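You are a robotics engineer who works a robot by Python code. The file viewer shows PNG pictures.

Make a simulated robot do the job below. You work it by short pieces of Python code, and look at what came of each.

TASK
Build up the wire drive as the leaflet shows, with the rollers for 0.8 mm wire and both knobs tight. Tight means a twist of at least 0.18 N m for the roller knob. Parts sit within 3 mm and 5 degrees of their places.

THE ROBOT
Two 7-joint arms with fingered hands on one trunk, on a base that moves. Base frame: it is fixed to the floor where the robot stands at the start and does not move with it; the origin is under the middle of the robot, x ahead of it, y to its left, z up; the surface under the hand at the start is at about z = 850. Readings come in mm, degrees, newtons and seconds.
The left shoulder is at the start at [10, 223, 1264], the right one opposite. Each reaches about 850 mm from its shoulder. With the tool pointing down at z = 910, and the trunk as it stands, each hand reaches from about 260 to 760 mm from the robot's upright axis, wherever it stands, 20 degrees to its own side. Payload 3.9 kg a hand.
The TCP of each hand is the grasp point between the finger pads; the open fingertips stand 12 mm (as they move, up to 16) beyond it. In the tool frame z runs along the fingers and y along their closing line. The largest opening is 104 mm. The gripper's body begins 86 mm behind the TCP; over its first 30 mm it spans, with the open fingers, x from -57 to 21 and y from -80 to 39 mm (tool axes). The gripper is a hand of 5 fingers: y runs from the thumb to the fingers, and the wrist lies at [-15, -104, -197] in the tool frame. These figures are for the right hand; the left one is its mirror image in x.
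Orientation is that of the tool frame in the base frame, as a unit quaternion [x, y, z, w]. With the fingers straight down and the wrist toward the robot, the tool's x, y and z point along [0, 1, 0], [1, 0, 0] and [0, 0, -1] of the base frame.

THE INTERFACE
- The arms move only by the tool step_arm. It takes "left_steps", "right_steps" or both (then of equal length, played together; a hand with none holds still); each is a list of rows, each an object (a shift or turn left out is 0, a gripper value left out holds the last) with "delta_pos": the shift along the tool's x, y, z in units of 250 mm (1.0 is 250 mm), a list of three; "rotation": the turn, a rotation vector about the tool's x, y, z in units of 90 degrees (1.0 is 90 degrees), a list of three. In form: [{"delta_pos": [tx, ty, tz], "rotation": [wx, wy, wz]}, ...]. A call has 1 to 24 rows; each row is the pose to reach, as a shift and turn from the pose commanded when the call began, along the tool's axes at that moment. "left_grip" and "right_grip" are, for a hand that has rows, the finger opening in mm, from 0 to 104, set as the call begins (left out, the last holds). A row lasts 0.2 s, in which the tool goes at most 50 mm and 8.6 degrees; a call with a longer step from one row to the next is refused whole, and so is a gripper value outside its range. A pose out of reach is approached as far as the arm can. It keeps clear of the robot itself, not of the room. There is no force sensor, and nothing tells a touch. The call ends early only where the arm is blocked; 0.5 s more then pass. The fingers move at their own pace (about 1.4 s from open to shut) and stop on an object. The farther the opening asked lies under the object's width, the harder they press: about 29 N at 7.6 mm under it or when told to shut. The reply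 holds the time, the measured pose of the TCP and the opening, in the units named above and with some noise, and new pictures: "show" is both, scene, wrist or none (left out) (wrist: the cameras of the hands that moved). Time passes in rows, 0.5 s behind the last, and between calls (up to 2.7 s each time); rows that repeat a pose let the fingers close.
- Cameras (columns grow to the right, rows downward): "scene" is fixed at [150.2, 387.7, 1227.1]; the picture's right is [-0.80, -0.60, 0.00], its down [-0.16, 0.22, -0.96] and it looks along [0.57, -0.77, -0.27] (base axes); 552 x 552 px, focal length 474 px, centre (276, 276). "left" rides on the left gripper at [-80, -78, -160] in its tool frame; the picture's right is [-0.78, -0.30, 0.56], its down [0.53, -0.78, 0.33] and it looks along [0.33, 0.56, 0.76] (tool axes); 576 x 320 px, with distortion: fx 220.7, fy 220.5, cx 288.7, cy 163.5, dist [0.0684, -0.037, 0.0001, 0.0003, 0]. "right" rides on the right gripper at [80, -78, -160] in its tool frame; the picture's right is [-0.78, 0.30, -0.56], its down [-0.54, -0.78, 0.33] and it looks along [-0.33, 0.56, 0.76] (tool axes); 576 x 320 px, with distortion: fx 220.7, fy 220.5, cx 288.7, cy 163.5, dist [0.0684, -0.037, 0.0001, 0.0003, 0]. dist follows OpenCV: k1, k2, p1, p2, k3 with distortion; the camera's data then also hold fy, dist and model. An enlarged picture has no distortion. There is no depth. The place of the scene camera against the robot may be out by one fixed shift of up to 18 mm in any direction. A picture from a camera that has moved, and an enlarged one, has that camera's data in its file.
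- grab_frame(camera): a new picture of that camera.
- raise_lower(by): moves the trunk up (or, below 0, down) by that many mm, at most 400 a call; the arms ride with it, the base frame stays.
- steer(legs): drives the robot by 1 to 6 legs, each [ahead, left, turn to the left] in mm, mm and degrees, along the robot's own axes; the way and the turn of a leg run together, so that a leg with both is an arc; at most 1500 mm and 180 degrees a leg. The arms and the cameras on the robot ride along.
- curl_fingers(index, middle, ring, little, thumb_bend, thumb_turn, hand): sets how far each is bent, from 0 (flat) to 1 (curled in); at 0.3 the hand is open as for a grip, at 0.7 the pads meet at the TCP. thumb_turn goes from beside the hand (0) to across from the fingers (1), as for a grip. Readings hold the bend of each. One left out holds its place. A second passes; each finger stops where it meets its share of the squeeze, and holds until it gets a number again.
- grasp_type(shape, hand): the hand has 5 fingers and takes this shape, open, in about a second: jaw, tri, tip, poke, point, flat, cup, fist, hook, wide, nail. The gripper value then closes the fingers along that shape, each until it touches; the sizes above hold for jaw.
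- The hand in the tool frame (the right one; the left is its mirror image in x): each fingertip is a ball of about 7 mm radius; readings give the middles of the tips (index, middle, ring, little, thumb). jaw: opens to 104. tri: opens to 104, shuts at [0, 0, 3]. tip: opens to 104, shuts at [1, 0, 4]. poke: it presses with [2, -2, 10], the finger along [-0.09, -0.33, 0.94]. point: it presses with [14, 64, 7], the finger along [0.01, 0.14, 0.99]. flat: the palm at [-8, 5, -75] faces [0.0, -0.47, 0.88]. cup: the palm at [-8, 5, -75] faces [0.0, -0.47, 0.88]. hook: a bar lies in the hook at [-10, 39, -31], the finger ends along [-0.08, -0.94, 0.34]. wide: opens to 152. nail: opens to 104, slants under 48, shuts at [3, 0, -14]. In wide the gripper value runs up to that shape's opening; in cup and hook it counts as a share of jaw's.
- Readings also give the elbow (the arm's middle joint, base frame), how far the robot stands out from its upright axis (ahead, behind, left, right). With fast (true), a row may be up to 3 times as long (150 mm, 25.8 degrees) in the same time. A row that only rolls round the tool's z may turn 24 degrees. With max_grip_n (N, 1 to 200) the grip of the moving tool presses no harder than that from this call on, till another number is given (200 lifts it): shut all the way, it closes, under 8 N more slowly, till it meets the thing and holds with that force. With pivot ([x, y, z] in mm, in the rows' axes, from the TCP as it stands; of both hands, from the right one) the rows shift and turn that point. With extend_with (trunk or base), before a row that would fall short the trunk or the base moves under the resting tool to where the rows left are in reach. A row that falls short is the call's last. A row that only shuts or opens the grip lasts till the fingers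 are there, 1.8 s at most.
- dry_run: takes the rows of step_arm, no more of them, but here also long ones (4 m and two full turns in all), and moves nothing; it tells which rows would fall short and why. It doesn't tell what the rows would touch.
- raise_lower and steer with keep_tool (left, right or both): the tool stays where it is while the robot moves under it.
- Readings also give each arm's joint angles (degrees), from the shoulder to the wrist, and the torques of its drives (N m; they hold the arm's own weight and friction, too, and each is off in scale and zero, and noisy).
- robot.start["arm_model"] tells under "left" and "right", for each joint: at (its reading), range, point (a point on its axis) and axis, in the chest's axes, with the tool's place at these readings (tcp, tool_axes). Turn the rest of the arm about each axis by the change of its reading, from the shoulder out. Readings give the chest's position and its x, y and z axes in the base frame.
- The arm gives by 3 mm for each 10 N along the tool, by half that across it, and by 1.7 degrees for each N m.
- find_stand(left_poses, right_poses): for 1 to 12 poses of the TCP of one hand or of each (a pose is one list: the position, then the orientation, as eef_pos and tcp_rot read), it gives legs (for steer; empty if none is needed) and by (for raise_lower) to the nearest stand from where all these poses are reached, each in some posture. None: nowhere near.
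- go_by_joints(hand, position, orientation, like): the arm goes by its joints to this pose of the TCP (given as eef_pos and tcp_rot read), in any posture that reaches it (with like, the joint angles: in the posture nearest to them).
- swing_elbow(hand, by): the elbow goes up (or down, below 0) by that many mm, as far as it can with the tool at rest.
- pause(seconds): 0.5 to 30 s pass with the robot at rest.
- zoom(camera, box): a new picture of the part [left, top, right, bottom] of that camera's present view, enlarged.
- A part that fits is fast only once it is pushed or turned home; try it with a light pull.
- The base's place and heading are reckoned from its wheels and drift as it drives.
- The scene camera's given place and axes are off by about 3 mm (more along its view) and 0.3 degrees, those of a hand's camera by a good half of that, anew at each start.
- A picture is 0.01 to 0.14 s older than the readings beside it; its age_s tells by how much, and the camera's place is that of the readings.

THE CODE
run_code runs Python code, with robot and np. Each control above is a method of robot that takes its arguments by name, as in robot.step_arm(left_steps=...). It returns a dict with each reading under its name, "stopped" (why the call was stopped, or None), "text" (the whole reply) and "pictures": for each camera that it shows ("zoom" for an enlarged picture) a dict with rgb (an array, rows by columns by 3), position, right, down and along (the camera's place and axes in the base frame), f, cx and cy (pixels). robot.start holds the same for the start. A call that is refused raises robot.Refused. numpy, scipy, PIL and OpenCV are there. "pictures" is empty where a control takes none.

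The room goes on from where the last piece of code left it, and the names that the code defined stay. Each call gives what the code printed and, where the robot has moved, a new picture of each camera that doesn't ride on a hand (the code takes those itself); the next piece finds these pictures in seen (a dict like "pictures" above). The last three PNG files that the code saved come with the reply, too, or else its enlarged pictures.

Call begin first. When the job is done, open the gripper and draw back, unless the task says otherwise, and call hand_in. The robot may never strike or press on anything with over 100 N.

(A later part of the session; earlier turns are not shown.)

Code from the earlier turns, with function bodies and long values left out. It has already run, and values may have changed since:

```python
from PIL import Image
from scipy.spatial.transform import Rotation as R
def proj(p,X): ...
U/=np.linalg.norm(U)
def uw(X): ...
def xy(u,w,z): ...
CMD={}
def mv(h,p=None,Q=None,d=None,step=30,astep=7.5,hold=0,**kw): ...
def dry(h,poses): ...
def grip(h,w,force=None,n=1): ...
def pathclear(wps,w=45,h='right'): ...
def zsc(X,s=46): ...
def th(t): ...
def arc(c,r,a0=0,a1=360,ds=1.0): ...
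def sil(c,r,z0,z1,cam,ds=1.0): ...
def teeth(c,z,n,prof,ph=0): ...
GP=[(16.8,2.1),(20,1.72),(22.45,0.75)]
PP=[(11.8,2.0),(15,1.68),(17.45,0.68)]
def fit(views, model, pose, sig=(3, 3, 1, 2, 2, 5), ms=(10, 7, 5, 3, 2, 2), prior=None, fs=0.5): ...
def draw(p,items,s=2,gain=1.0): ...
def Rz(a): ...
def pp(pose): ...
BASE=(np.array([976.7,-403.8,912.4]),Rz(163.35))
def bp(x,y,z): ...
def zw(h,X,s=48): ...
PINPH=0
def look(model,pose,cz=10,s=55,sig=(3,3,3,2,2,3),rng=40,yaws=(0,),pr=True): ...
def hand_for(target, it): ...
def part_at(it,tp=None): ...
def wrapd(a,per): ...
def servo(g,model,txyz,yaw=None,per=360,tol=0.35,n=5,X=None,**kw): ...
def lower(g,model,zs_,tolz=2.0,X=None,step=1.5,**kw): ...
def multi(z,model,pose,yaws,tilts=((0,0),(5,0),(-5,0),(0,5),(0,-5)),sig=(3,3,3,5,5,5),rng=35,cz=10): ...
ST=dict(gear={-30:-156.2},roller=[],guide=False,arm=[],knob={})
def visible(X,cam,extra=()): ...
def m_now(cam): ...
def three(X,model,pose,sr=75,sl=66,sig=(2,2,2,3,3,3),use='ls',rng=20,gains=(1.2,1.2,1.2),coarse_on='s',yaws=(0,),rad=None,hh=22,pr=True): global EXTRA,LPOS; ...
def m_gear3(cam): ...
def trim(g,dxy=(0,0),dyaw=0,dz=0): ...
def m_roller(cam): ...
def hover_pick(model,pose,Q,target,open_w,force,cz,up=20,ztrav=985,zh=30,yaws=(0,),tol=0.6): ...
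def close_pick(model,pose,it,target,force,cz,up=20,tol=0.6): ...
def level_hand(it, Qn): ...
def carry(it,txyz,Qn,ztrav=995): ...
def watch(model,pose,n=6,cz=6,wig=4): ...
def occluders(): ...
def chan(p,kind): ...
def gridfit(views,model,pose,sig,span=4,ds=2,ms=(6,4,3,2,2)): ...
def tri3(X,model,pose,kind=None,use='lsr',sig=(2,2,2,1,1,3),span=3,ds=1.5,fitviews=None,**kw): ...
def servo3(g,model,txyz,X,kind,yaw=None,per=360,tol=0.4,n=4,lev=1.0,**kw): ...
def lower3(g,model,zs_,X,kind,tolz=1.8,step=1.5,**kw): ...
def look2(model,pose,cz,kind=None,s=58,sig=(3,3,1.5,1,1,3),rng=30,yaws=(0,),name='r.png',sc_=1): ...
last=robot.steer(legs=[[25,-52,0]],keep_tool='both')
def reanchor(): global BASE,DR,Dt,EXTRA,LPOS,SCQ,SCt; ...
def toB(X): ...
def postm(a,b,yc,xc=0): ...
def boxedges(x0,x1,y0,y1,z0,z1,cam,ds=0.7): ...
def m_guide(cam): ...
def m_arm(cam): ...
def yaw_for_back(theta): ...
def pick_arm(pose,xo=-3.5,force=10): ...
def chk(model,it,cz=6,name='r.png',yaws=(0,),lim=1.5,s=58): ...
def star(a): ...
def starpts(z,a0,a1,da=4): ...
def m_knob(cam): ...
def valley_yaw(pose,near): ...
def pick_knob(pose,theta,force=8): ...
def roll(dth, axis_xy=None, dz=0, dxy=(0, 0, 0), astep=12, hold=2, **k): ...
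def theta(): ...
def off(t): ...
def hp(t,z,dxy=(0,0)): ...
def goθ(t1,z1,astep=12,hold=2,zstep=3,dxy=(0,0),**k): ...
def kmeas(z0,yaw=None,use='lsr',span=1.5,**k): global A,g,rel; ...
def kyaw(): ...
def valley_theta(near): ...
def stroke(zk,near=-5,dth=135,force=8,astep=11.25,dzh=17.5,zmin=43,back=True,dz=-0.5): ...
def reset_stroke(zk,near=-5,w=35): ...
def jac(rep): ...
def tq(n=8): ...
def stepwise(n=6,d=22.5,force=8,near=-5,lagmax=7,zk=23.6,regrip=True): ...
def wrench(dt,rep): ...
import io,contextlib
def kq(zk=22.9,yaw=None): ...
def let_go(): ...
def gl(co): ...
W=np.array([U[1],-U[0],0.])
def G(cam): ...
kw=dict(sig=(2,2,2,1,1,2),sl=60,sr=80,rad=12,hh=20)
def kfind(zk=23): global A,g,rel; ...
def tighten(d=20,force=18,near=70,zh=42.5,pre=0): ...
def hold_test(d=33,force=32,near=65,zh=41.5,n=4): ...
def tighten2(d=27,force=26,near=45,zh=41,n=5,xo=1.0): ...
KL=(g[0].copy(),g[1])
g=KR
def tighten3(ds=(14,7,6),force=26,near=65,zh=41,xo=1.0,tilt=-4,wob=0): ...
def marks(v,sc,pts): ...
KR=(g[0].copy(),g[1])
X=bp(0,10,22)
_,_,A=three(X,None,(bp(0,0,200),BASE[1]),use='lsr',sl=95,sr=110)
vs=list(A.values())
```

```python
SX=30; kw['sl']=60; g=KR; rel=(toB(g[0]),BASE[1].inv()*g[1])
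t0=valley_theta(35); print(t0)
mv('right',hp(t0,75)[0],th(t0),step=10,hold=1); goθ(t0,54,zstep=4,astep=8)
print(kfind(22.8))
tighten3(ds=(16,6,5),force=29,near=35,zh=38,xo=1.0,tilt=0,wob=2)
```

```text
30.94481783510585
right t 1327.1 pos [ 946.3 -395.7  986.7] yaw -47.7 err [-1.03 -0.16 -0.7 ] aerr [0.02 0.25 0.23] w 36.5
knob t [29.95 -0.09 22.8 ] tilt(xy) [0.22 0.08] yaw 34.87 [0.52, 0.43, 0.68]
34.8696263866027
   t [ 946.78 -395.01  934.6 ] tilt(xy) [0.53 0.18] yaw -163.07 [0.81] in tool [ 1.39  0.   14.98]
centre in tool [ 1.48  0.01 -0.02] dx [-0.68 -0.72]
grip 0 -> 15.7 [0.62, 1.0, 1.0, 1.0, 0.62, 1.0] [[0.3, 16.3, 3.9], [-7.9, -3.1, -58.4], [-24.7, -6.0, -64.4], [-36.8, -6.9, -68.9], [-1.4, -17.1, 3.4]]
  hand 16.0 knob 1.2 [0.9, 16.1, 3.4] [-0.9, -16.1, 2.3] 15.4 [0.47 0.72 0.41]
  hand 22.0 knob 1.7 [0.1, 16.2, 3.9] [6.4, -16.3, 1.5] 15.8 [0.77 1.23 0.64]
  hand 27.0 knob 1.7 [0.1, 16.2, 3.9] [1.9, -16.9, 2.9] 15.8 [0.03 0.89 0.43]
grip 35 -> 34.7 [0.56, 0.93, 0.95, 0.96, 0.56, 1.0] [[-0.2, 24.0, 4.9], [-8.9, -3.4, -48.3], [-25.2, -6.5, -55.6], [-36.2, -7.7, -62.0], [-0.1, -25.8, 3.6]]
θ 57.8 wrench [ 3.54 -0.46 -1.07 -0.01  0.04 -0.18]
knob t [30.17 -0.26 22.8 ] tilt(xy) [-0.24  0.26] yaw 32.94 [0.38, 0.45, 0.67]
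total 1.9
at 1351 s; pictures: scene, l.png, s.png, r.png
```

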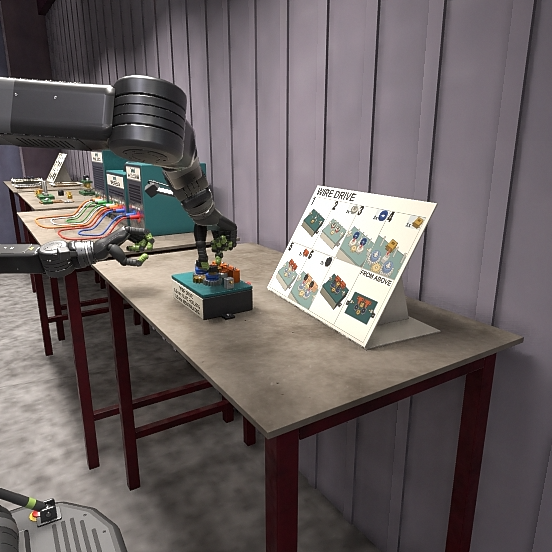

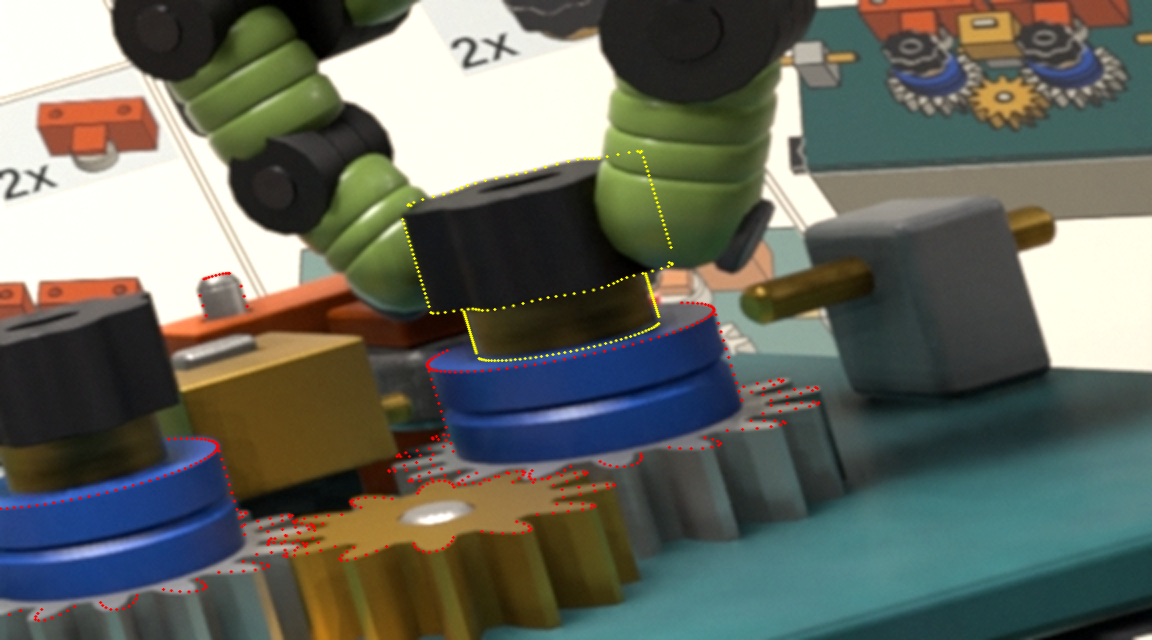

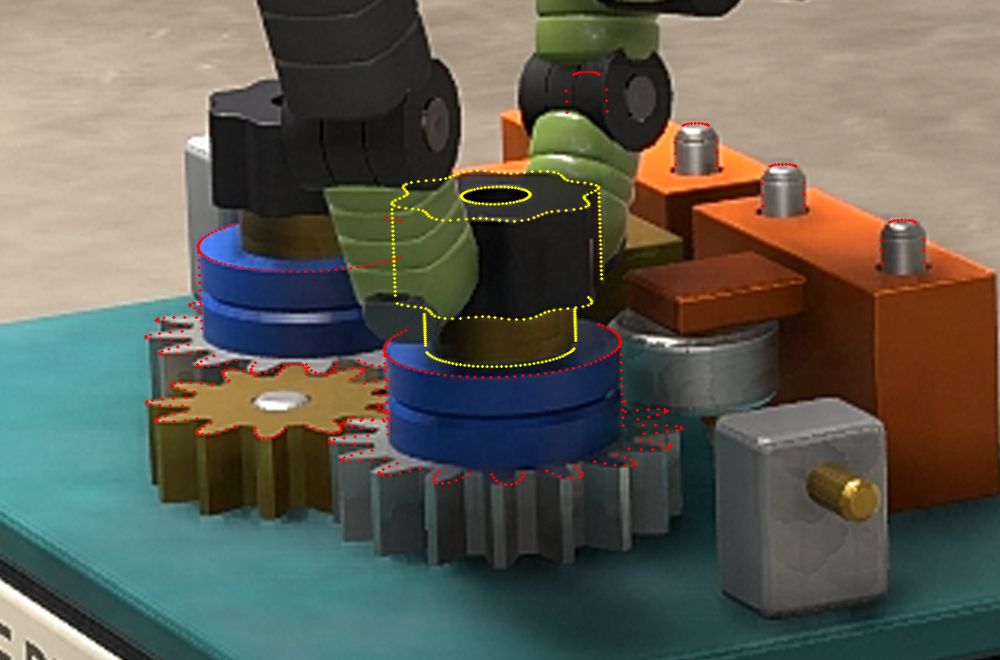

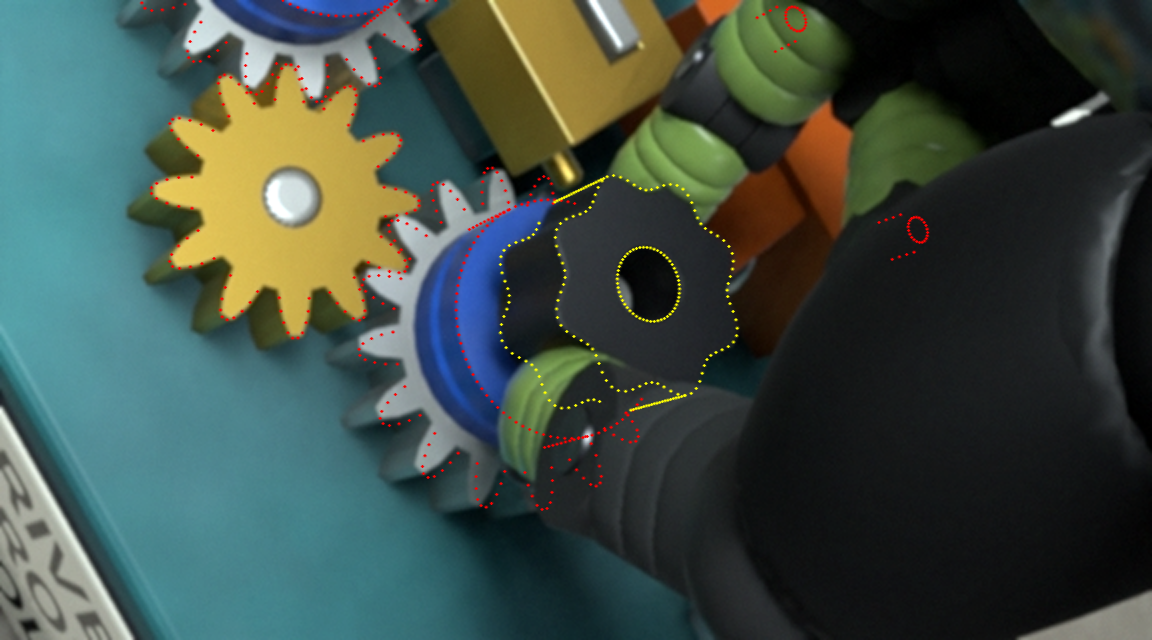

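```python
KR=(g[0].copy(),g[1])
goθ(theta(),85,zstep=6,hold=1,astep=8)
mv('right',bp(20,-15,105),th(110),step=10,hold=2)
X=bp(0,10,22)
_,_,A=three(X,None,(bp(0,0,200),BASE[1]),use='lsr',sl=95,sr=110); print()
vs=list(A.values())
def rep(nm,model,pose,sig=(1,1,1,1,1,3),vs=vs):
    gg,inf=fit(vs,model,pose,sig=sig,ms=(5,4,3,2,2)); print(nm,pp((toB(gg[0]),BASE[1].inv()*gg[1])),inf['inl']); return (model,gg)
items=[rep('left knob',m_knob,KL),rep('right knob',m_knob,KR)]
for x in (-30,30):
    items.append(rep('arm %d'%x,m_arm,(bp(x,49,0),BASE[1])))
    items.append(rep('roller %d'%x,lambda cam:sil((0,0),15,0.5,11.5,cam)+[arc((0,0,12),15)],(bp(x,0,11),BASE[1])))
    items.append(rep('gear %d'%x,lambda cam:teeth((0,0),11,16,GP,0),(bp(x,0,0),BASE[1]*Rz(ST['gear'][x]-3))))
items.append(rep('guide',m_guide,(bp(0,26,11.5),BASE[1])))
Image.fromarray(draw(A['r'],items,2,gain=1.2)).save('r.png')
im=draw(A['s'],items,3,gain=1.2); u,v=(proj(A['s'],X)*3).astype(int); Image.fromarray(im[max(0,v-380):v+380,max(0,u-560):u+560]).save('s.png')
PL,QL=CMD['left']; print(uw(PL),QL.apply([0,0,1])@np.c_[U,W,[0,0,1]],uw(last['left_elbow']))
wl=[(PL-QL.apply([0,0,100])+[0,0,50],QL)]; print(uw(wl[0][0]),dry('left',wl)[:200])
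wr=[(xy(480,90,1070),th(100)),(xy(380,-20,1070),th(95))]; print(pathclear(wr),dry('right',wr)[:200])
```

```text
right t 1354.3 pos [ 961.  -382.5 1017.2] yaw -127.0 err [-0.13  0.3  -0.2 ] aerr [ 0.18  0.18 -0.  ] w 34.7
  base l [-0.28 -0.53  1.07] [0.55];  base s [0.01 0.   0.02] [0.67];  base r [ 0.18  0.39 -0.68] [0.41];
left knob t [-29.92  -0.08  22.67] tilt(xy) [-0.2  -0.17] yaw 43.71 [0.39, 0.7, 0.79]
right knob t [29.8  -0.01 22.79] tilt(xy) [0.26 0.06] yaw 34.68 [0.51, 0.69, 0.78]
arm -30 t [-30.19  49.02   0.43] tilt(xy) [ 0.05 -0.59] yaw 0.27 [0.47, 0.52, 0.74]
roller -30 t [-29.69  -0.03  11.02] tilt(xy) [-0.3  -0.38] yaw -0.02 [0.65, 0.77, 0.5]
gear -30 t [-30.05   0.    -0.35] tilt(xy) [-0.43  1.18] yaw -158.45 [0.56, 0.49, 0.73]
arm 30 t [29.68 49.07  0.53] tilt(xy) [ 0.18 -0.51] yaw 0.80 [0.36, 0.73, 0.71]
roller 30 t [29.88  0.04 11.08] tilt(xy) [ 0.02 -0.16] yaw 3.72 [0.71, 0.79, 0.62]
gear 30 t [30.24 -0.29  0.08] tilt(xy) [-0.03  0.12] yaw 175.17 [0.58, 0.62, 0.59]
guide t [ 0.01 25.91 12.35] tilt(xy) [-1.59 -0.71] yaw -0.45 [0.42, 0.31, 0.58]
[671.92  66.76 952.6 ] [-0.4   0.79 -0.47] [ 928.66 -390.91  967.2 ]
[ 711.53  -12.34 1049.22] every row is in reach
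left fingertips at the last pose, as now bent (base frame): [[1202.0, -299.0, 1069.0], [1233.0, -274.0, 1067.0], [1251.0, -276.0, 1063.0], [1264.0, -277.0, 1063.0], [1205.0, -284
[(216, 427), (272, 471)] right hand would fall short: row 2 (row 2: joint 4 at its end (1 is at the shoulder); short by 13.0 mm and 0.0 degrees; the last pose is in reach with the trunk moved by -100.0 mm; with extend_with th
at 1354 s; pictures: scene, l.png, r.png, s.png
```

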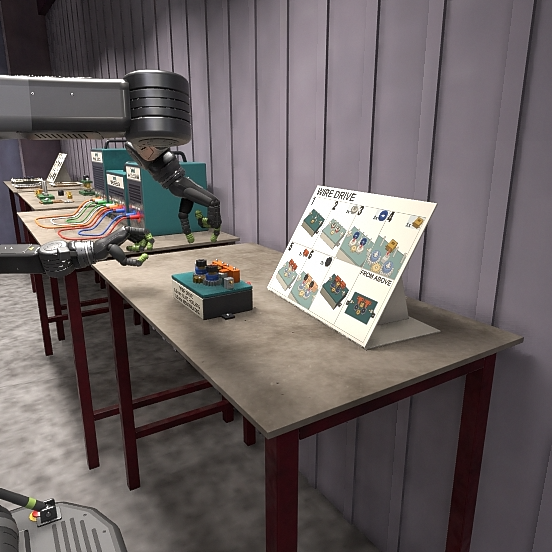

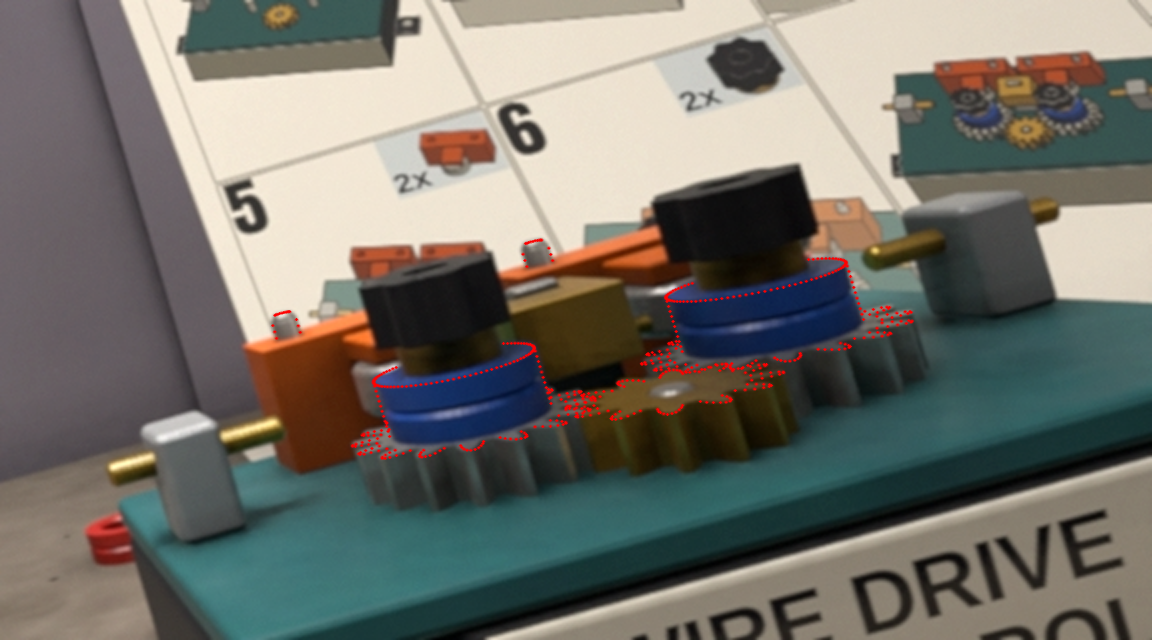

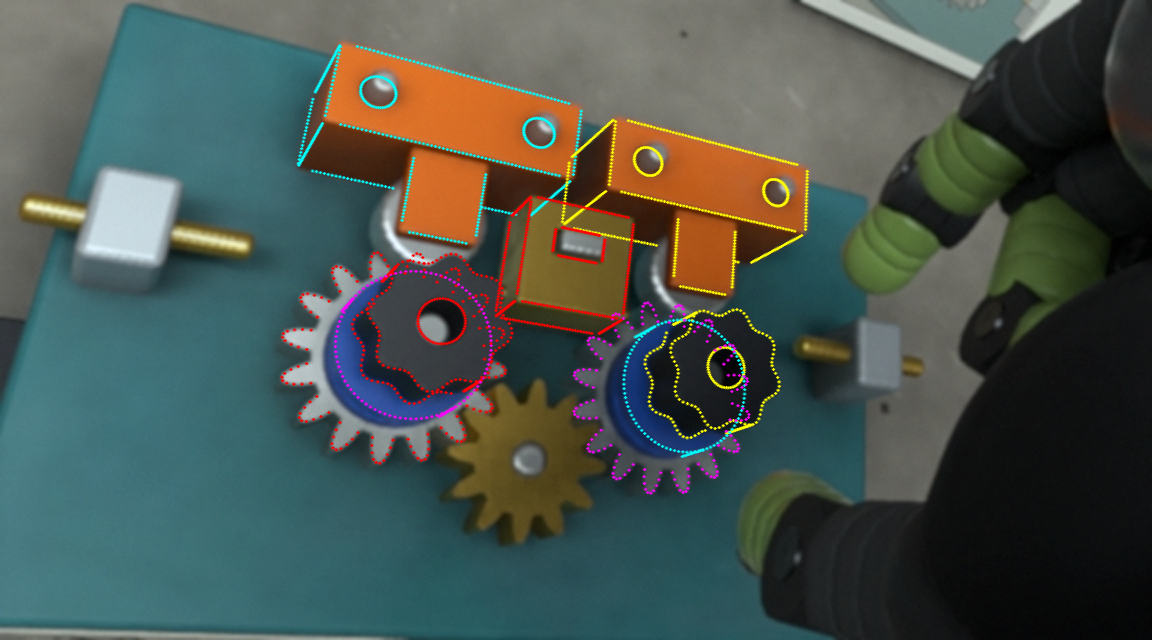

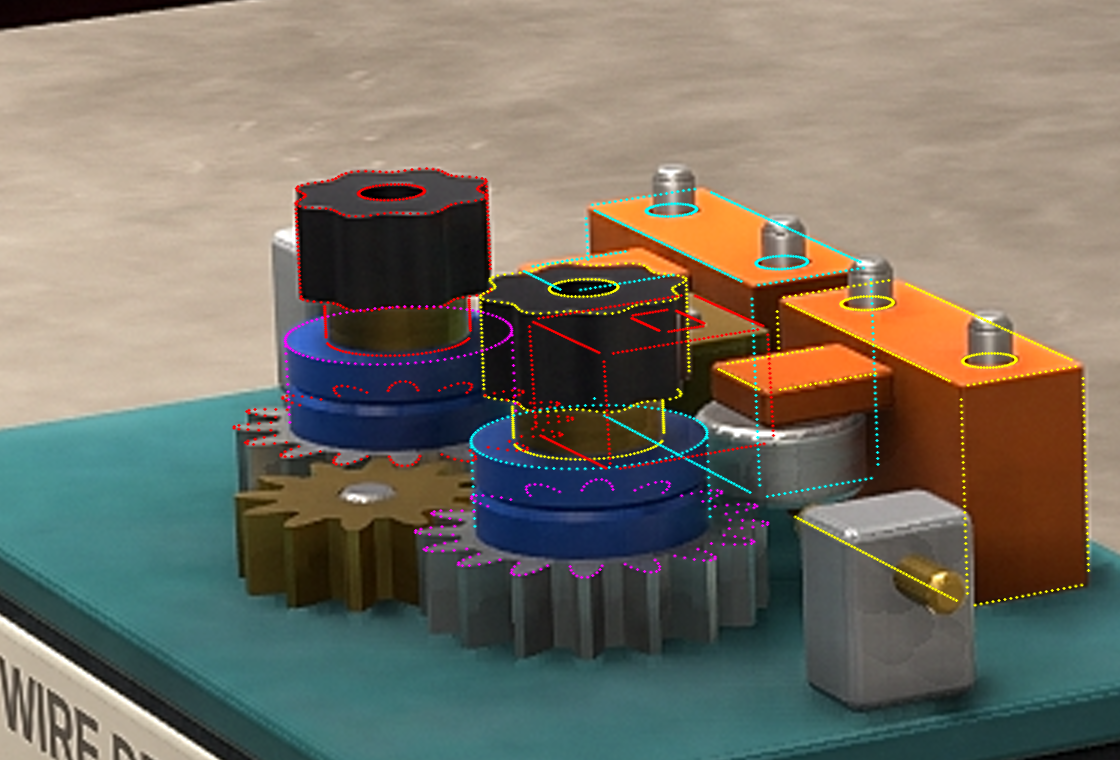

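```python
def tighten4(seq,force=29,near=76,zh=37.8,goal=14):
    # seq: list of (lag, dz, x, rx, ry); the roll is kept at the knob's turn plus the lag
    y0=kyaw(); t0=valley_theta(near)
    def pz(t,dx,dz=0,x=0,rx=0,ry=0):
        P,Q=hp(t,zh+dz,dx); C=P+[0,0,-3.3]; Tq=R.from_euler('xy',[rx,ry],degrees=True)
        return (C+Q.apply([x,0,0])+(Q*Tq).apply([0,0,-3.3]),Q*Tq)
    goθ(t0,50,astep=8,hold=0); mv('right',*pz(t0,(0,0)),step=3,astep=2,hold=2,quiet=True)
    z_,gg,it_=look(m_knob,g,14,s=55,sig=(3,3,1,.5,.5,3),pr=False); c=it_[0]+it_[1].apply([0,0,15])
    dx=BASE[1].inv().apply(th(t0).apply([c[0]-0.1,c[1]+0.3,0]))[:2]*0.7
    mv('right',*pz(t0,dx),hold=1,quiet=True); grip('right',0,force=force,n=4)
    turned=0; log=[]
    for lag,dz,x,rx,ry in seq:
        t=t0+max(0,turned-1.5)+lag
        mv('right',*pz(t,dx,dz,x,rx,ry),step=1.5,astep=5,hold=1,quiet=True)
        m,s,r=tq(2); tp=r['right_fingertips']
        with contextlib.redirect_stdout(io.StringIO()): yh=kfind(22.8)
        turned=wrapd(y0-yh-15,45)+15; log.append((t,m,r,(lag,dz,x,rx,ry),turned,tp[0],tp[4]))
        if tp[4][1]>-15.3 or tp[4][0]<-7 or tp[4][0]>4.5 or turned>goal: break
    for f in 'lsr': Image.open(f+'.png').save('t'+f+'.png')
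    grip('right',35,n=2)
    for t,m,r,sq,tu,a,b in log[::-1]:
        if abs(theta()-t)>0.5: goθ(t,zh+4,astep=5,hold=1)
        m0,s,r0=tq(4); print(sq,'θ %.0f turned %.1f'%(t,tu),'wrench',np.round(wrench(m-m0,r)[0],2),a,b)
    goθ(theta(),48,zstep=3,astep=5)
    y3=kfind(22.8); print('total',round(wrapd(y0-y3-15,45)+15,1))
    for f in 'lsr': Image.open('t'+f+'.png').save(f+'.png')
SX=30; g=items[1][1]; rel=(toB(g[0]),BASE[1].inv()*g[1])
t0=valley_theta(76)
mv('right',hp(t0,75)[0],th(t0),step=10,hold=1); goθ(t0,54,zstep=4,astep=8); print(kfind(22.8))
tighten4([(22,1.5,0.5,0,0),(25,3,0.5,0,0),(27,3.5,0.5,0,0),(27,3.5,0.5,2,0)])
```

```text
right t 1356.0 pos [ 947.1 -396.   987.7] yaw -92.6 err [ 0.09 -0.88  0.3 ] aerr [0.24 0.45 0.36] w 34.7
knob t [29.93 -0.09 22.74] tilt(xy) [ 0.07 -0.03] yaw -10.42 [0.46, 0.68, 0.72]
-10.419614979252293
grip 0 -> 23.3 [0.62, 0.99, 1.0, 1.0, 0.62, 1.0] [[1.5, 17.5, 3.6], [-8.6, -4.3, -56.5], [-25.5, -7.8, -62.9], [-36.0, -7.1, -67.2], [-0.3, -17.7, 1.7]]
grip 35 -> 37.0 [0.56, 0.93, 0.96, 0.97, 0.56, 1.0] [[0.4, 25.3, 3.8], [-8.8, -3.7, -48.4], [-24.8, -7.2, -57.2], [-35.1, -9.0, -62.3], [-1.1, -26.1, 2.4]]
(27, 3.5, 0.5, 2, 0) θ 110 turned 7.5 wrench [-1.34  0.52  6.57  0.02 -0.03 -0.32] [0.1, 16.2, 2.6] [0.0, -16.9, 2.9]
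(27, 3.5, 0.5, 0, 0) θ 109 turned 8.1 wrench [-1.82  0.11  6.49  0.01 -0.02 -0.3 ] [0.1, 16.2, 2.6] [0.0, -16.9, 2.9]
(25, 3, 0.5, 0, 0) θ 101 turned 7.1 wrench [ 0.82 -2.43  5.4  -0.02 -0.05 -0.23] [0.1, 16.2, 2.6] [1.9, -16.9, 2.1]
(22, 1.5, 0.5, 0, 0) θ 98 turned 1.5 wrench [ 0.01 -0.85  5.19 -0.03 -0.08 -0.08] [1.2, 16.4, 3.2] [-1.5, -16.9, 1.6]
knob t [29.99  0.09 22.76] tilt(xy) [-0.16 -0.35] yaw 27.69 [0.28, 0.72, 0.73]
total 6.9
at 1384 s; pictures: scene, l.png, s.png, r.png
```

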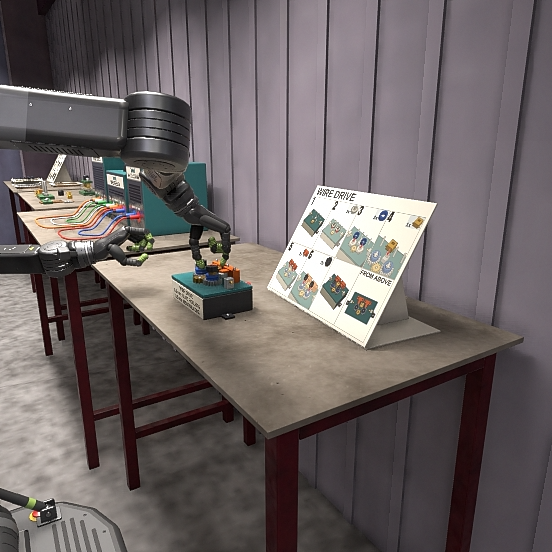

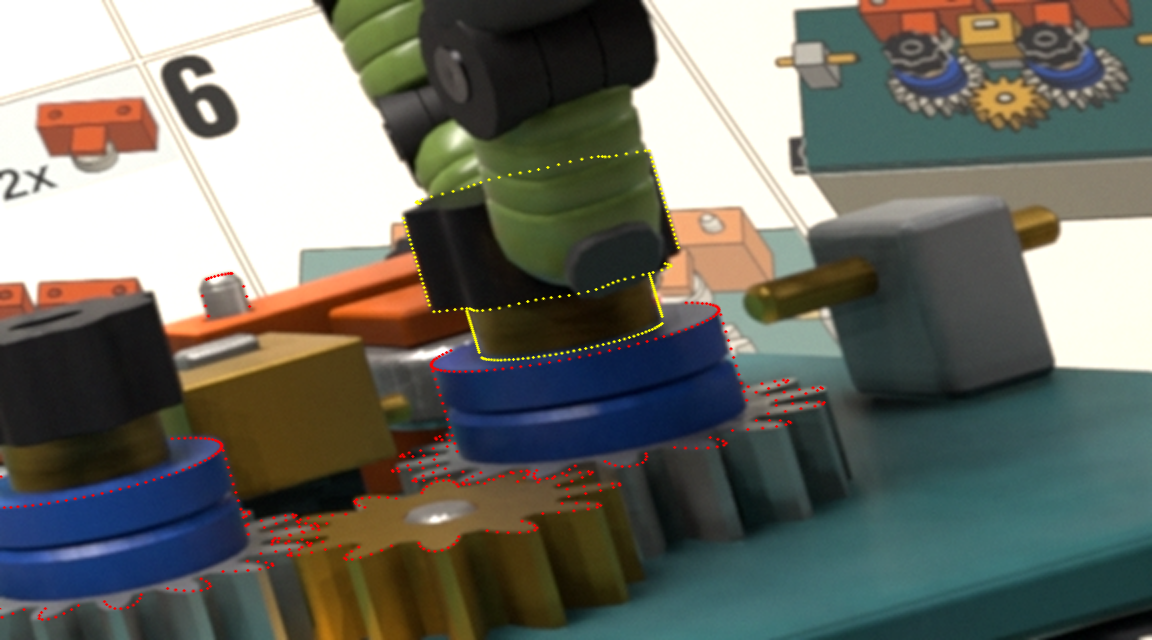

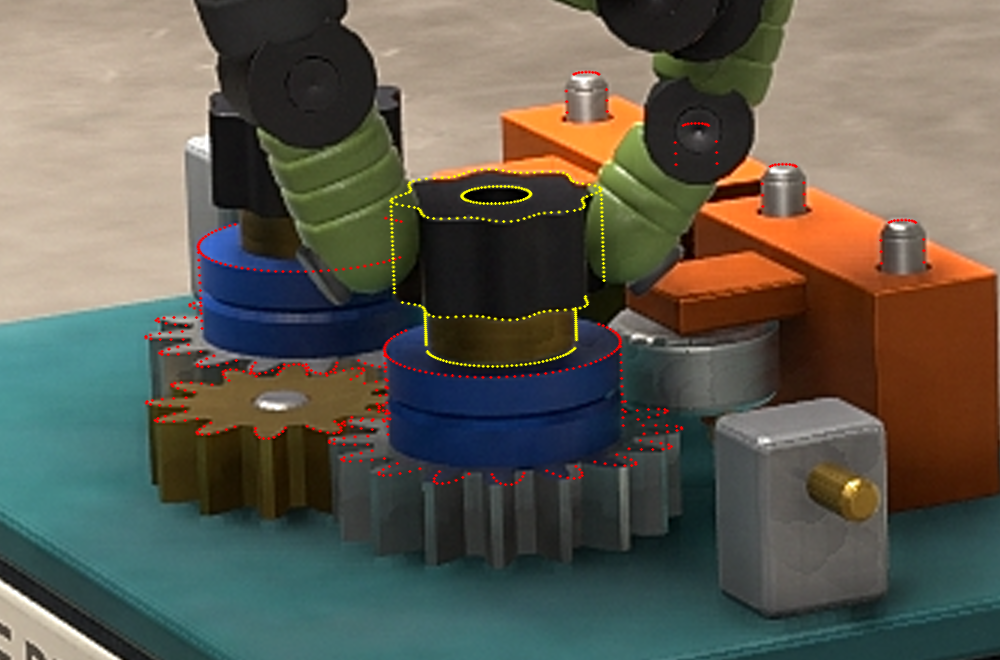

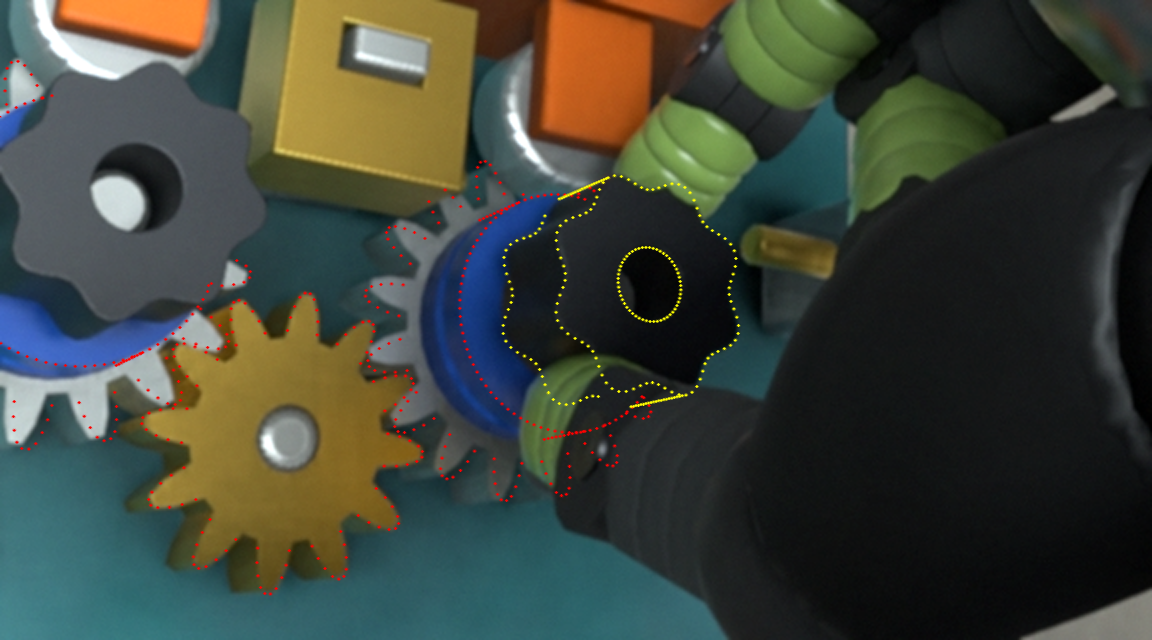

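```python
tighten4([(23,2.5,0.5,0,0),(26,3.5,0.5,0,0),(27,4,0.5,-1.5,0),(27,4,0.5,1.5,0)],near=80,goal=12)
```

```text
grip 0 -> 20.3 [0.64, 0.99, 1.0, 1.0, 0.62, 1.0] [[1.1, 14.8, 2.5], [-7.8, -3.9, -55.4], [-26.0, -6.6, -63.5], [-36.3, -6.9, -69.5], [0.2, -17.3, 2.1]]
grip 35 -> 35.8 [0.56, 0.93, 0.95, 0.96, 0.56, 1.0] [[-0.1, 25.2, 3.5], [-8.4, -4.0, -49.0], [-24.8, -6.8, -55.2], [-36.4, -8.0, -62.0], [-1.7, -25.8, 2.8]]
(23, 2.5, 0.5, 0, 0) θ 106 turned -0.4 wrench [-8.21 20.66  7.96 -0.06  0.01 -0.12] [1.6, 8.2, 2.7] [10.9, 11.5, -7.8]
knob t [29.99  0.08 22.76] tilt(xy) [-0.15 -0.31] yaw 29.71 [0.34, 0.75, 0.79]
total -2.0
at 1400 s; pictures: scene, l.png, s.png, r.png
```

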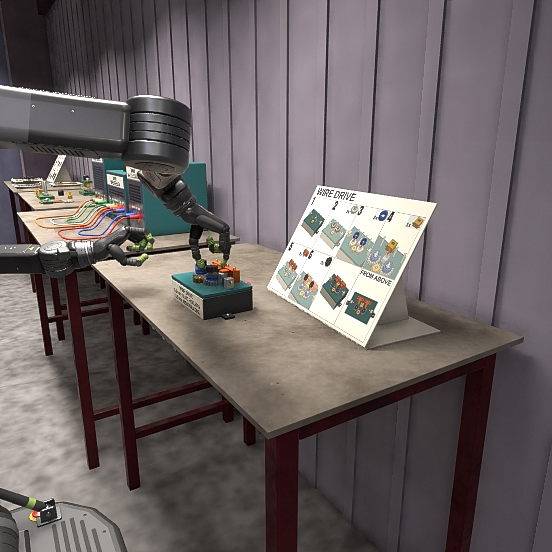

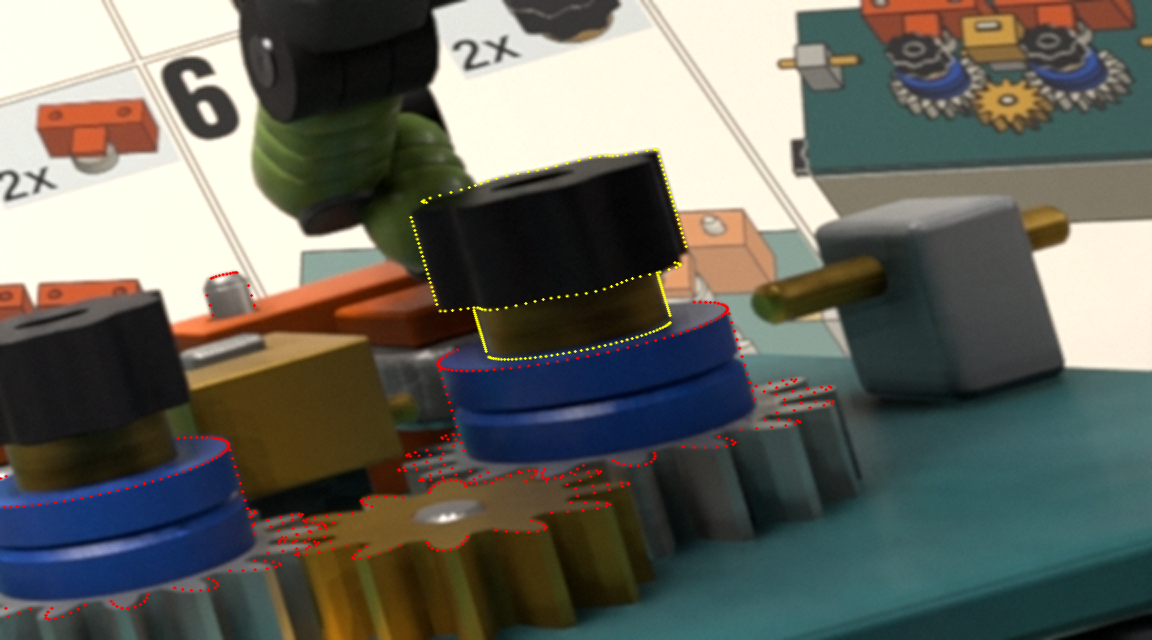

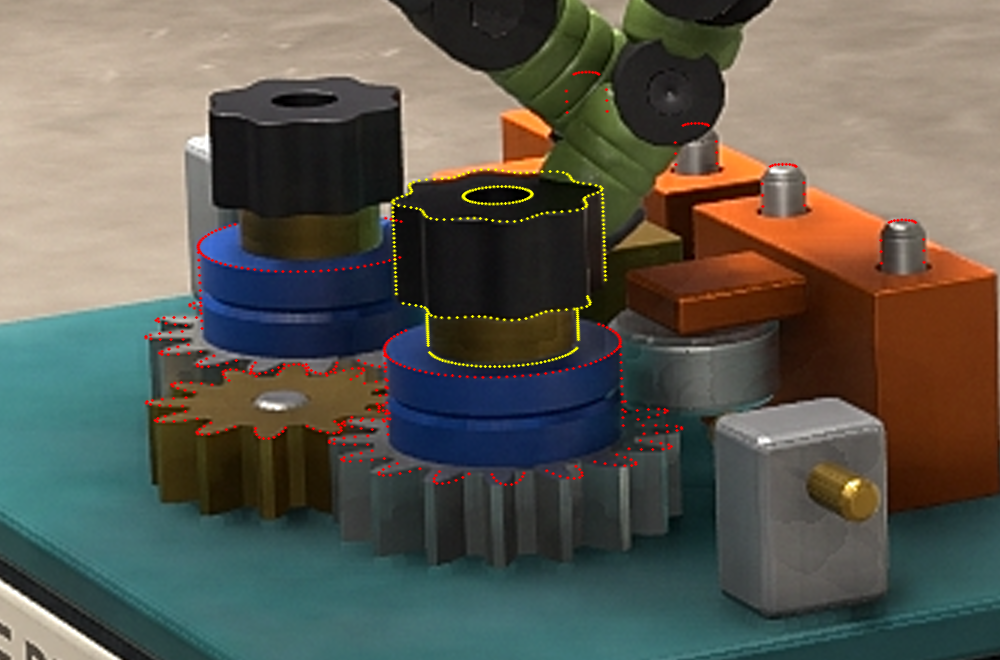

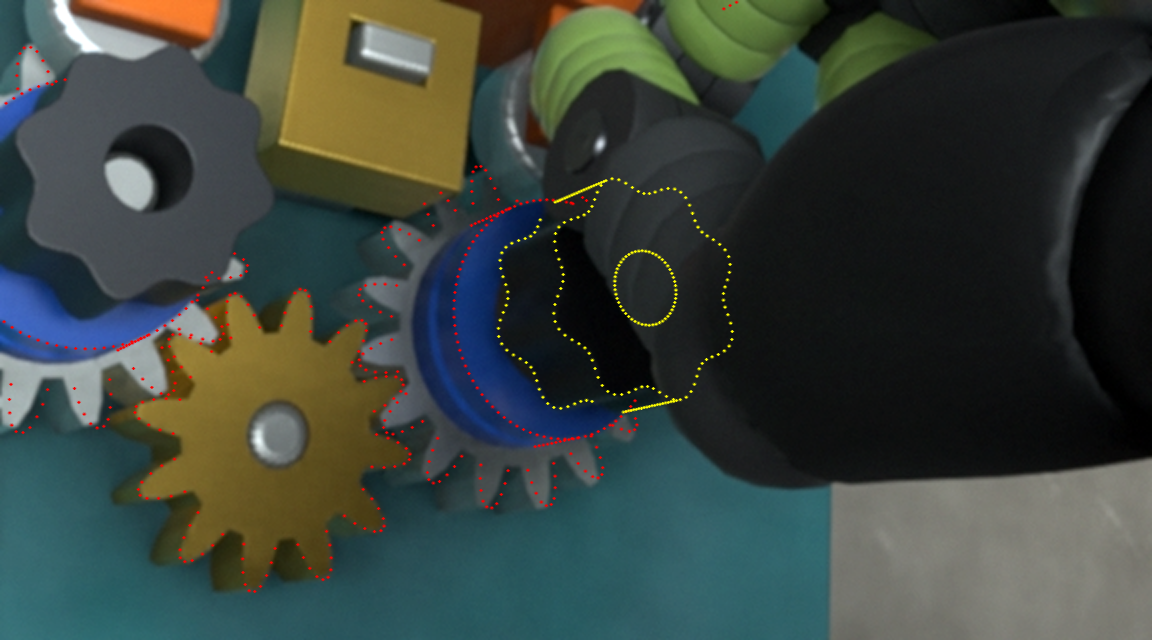

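```python
tighten4([(18,1,0.3,0,0),(23,2.5,0.3,0,0),(26,3,0.3,0,0)],force=21,near=80,goal=12)
```

```text
grip 0 -> 19.8 [0.62, 1.0, 1.0, 1.0, 0.62, 1.0] [[1.4, 16.5, 3.8], [-8.1, -4.1, -58.1], [-25.9, -5.3, -64.7], [-36.1, -5.5, -69.8], [0.3, -16.9, 1.6]]
grip 35 -> 36.8 [0.56, 0.93, 0.95, 0.96, 0.55, 1.0] [[-0.2, 25.4, 4.1], [-9.0, -3.7, -47.9], [-26.0, -7.0, -55.2], [-36.1, -7.9, -62.2], [0.2, -26.6, 2.8]]
(26, 3, 0.3, 0, 0) θ 109 turned 3.9 wrench [ 1.37  0.58  5.73 -0.01 -0.04 -0.25] [0.9, 15.3, 3.8] [-0.3, -17.7, 2.3]
(23, 2.5, 0.3, 0, 0) θ 104 turned 3.5 wrench [ 1.66  0.3   4.87  0.03  0.04 -0.24] [0.9, 15.3, 3.8] [-0.3, -16.6, 2.5]
(18, 1, 0.3, 0, 0) θ 99 turned 0.7 wrench [ 1.25  1.31  2.74  0.03 -0.11 -0.08] [0.0, 16.1, 3.6] [-0.5, -16.4, 1.7]
knob t [30.01  0.13 22.77] tilt(xy) [-0.11 -0.48] yaw 27.17 [0.31, 0.73, 0.75]
total 2.5
at 1423 s; pictures: scene, l.png, s.png, r.png
```

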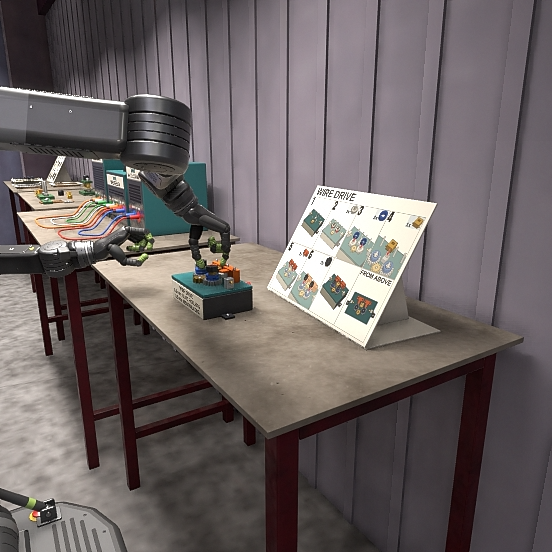

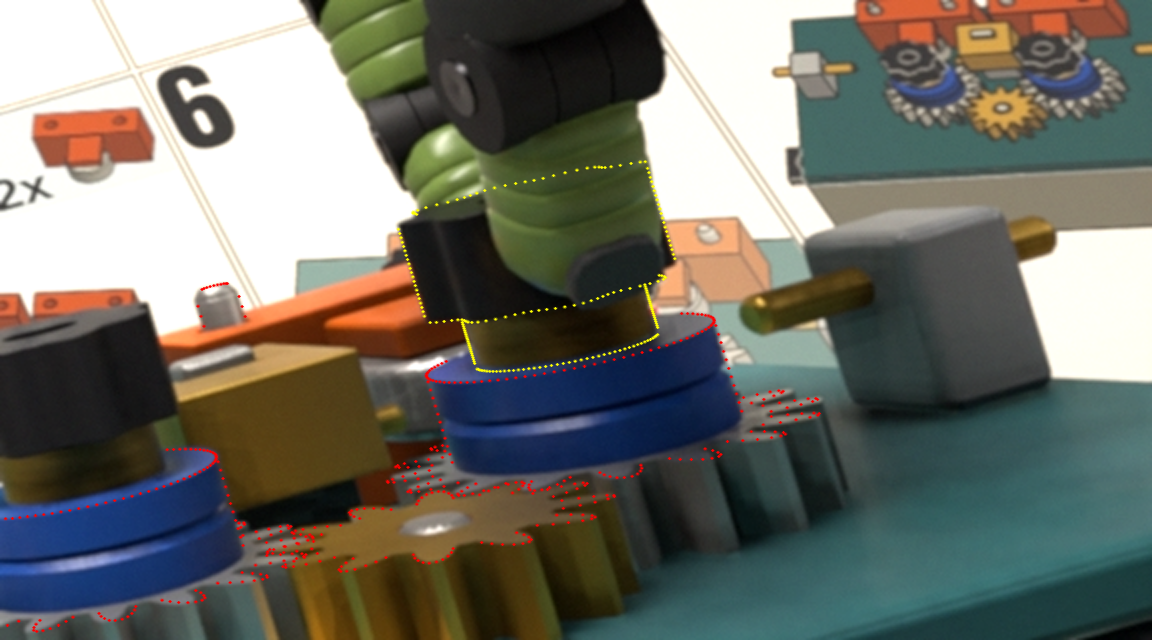

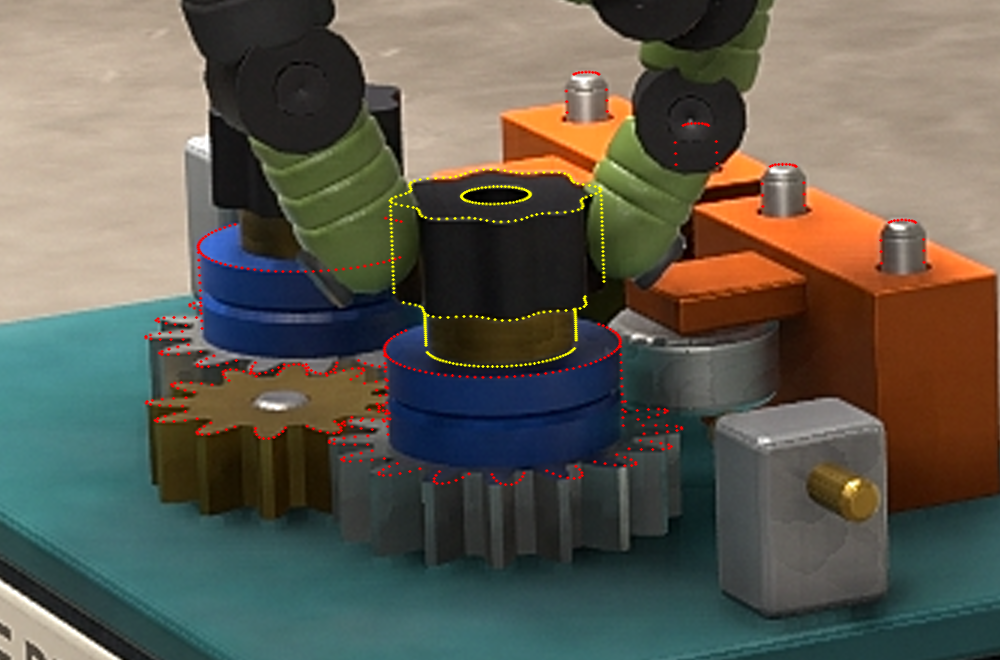

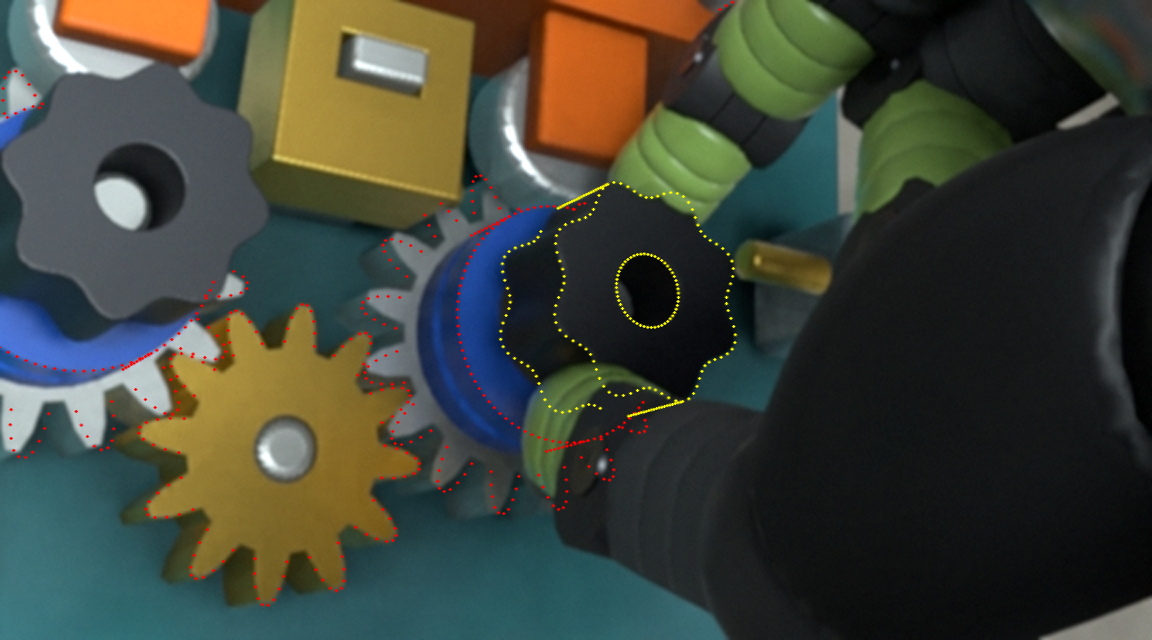

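```python
KR=(g[0].copy(),g[1])
goθ(theta(),85,zstep=6,hold=1,astep=8)
mv('right',bp(20,-15,105),th(110),step=10,hold=2)
X=bp(0,10,22)
_,_,A=three(X,None,(bp(0,0,200),BASE[1]),use='lsr',sl=95,sr=110); print()
vs=list(A.values())
items=[rep('left knob',m_knob,KL,vs=vs),rep('right knob',m_knob,KR,vs=vs)]
pin=rep('pinion',lambda cam:teeth((0,0),11,12,PP,0),(bp(0,-18.03,0),BASE[1]*Rz(PINPH)),sig=(.3,.3,.3,.3,.3,3),vs=vs); items.append(pin)
def yw(p): xa=(BASE[1].inv()*p[1][1]).apply([1,0,0]); return np.degrees(np.arctan2(xa[1],xa[0]))
for x in (-30,30):
    items.append(rep('arm %d'%x,m_arm,(bp(x,49,0),BASE[1]),vs=vs))
    items.append(rep('roller %d'%x,lambda cam:sil((0,0),15,0.5,11.5,cam)+[arc((0,0,12),15)],(bp(x,0,11),BASE[1]),vs=vs))
    ge=rep('gear %d'%x,lambda cam:teeth((0,0),11,16,GP,0),(bp(x,0,0),BASE[1]*Rz(ST['gear'][x]-3)),sig=(.5,.5,.5,.5,.5,3),vs=vs); items.append(ge)
    a=np.degrees(np.arctan2(18.03,x)); dl=wrapd(yw(pin)-a,30); nom=a+180-dl*12/16+11.25
    print('   off the middle of the mesh by',round(wrapd(yw(ge)-nom,22.5),1),'(at placing',round(wrapd(ST['gear'][x]-nom,22.5),1),')')
items.append(rep('guide',m_guide,(bp(0,26,11.5),BASE[1]),vs=vs))
Image.fromarray(np.asarray(zw('right',bp(0,-5,12),55)['rgb'])).resize((1152,640),Image.BICUBIC).save('r.png')
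wr=[(xy(480,110,1050),th(100)),(xy(360,60,1050),th(95))]; print(pathclear(wr),dry('right',wr)[:200])
```

```text
right t 1425.6 pos [ 961.4 -383.3 1015.9] yaw -126.7 err [ 0.27 -0.5  -1.5 ] aerr [-0.18  0.18  0.25] w 36.8
  base l [-0.35 -0.51  0.79] [0.56];  base s [0.01 0.   0.02] [0.67];  base r [-2.62 -0.14 -0.59] [0.42];
left knob t [-29.94  -0.04  22.64] tilt(xy) [-0.31 -0.16] yaw 43.54 [0.37, 0.68, 0.81]
right knob t [29.84  0.07 22.75] tilt(xy) [ 0.1  -0.19] yaw 28.08 [0.52, 0.7, 0.84]
pinion t [  0.14 -18.15   0.06] tilt(xy) [-0.04 -0.1 ] yaw 0.15 [0.69, 0.68, 0.61]
arm -30 t [-30.17  49.     0.43] tilt(xy) [ 0.07 -0.56] yaw 0.32 [0.46, 0.53, 0.73]
roller -30 t [-29.67  -0.03  11.02] tilt(xy) [-0.27 -0.36] yaw -0.03 [0.66, 0.76, 0.52]
gear -30 t [-30.08   0.05  -0.3 ] tilt(xy) [-0.39  0.96] yaw -158.41 [0.61, 0.51, 0.74]
   off the middle of the mesh by -2.8 (at placing -0.6 )
arm 30 t [29.73 49.08  0.53] tilt(xy) [ 0.12 -0.47] yaw 0.75 [0.35, 0.72, 0.73]
roller 30 t [29.88  0.03 11.09] tilt(xy) [ 0.07 -0.16] yaw 2.87 [0.71, 0.82, 0.62]
gear 30 t [30.35 -0.4   0.08] tilt(xy) [-0.04  0.13] yaw 174.71 [0.57, 0.61, 0.66]
   off the middle of the mesh by -3.2 (at placing 0.4 )
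guide t [-0.46 26.09 12.8 ] tilt(xy) [-0.61 -2.41] yaw 0.80 [0.42, 0.29, 0.62]
[(213, 424), (240, 445)] every row is in reach
right fingertips at the last pose, as now bent (base frame): [[829.0, -295.0, 1046.0], [831.0, -265.0, 1098.0], [817.0, -256.0, 1105.0], [808.0, -251.0, 1112.0], [848.0, -248.0,
at 1426 s; pictures: scene, l.png, s.png, r.png
```

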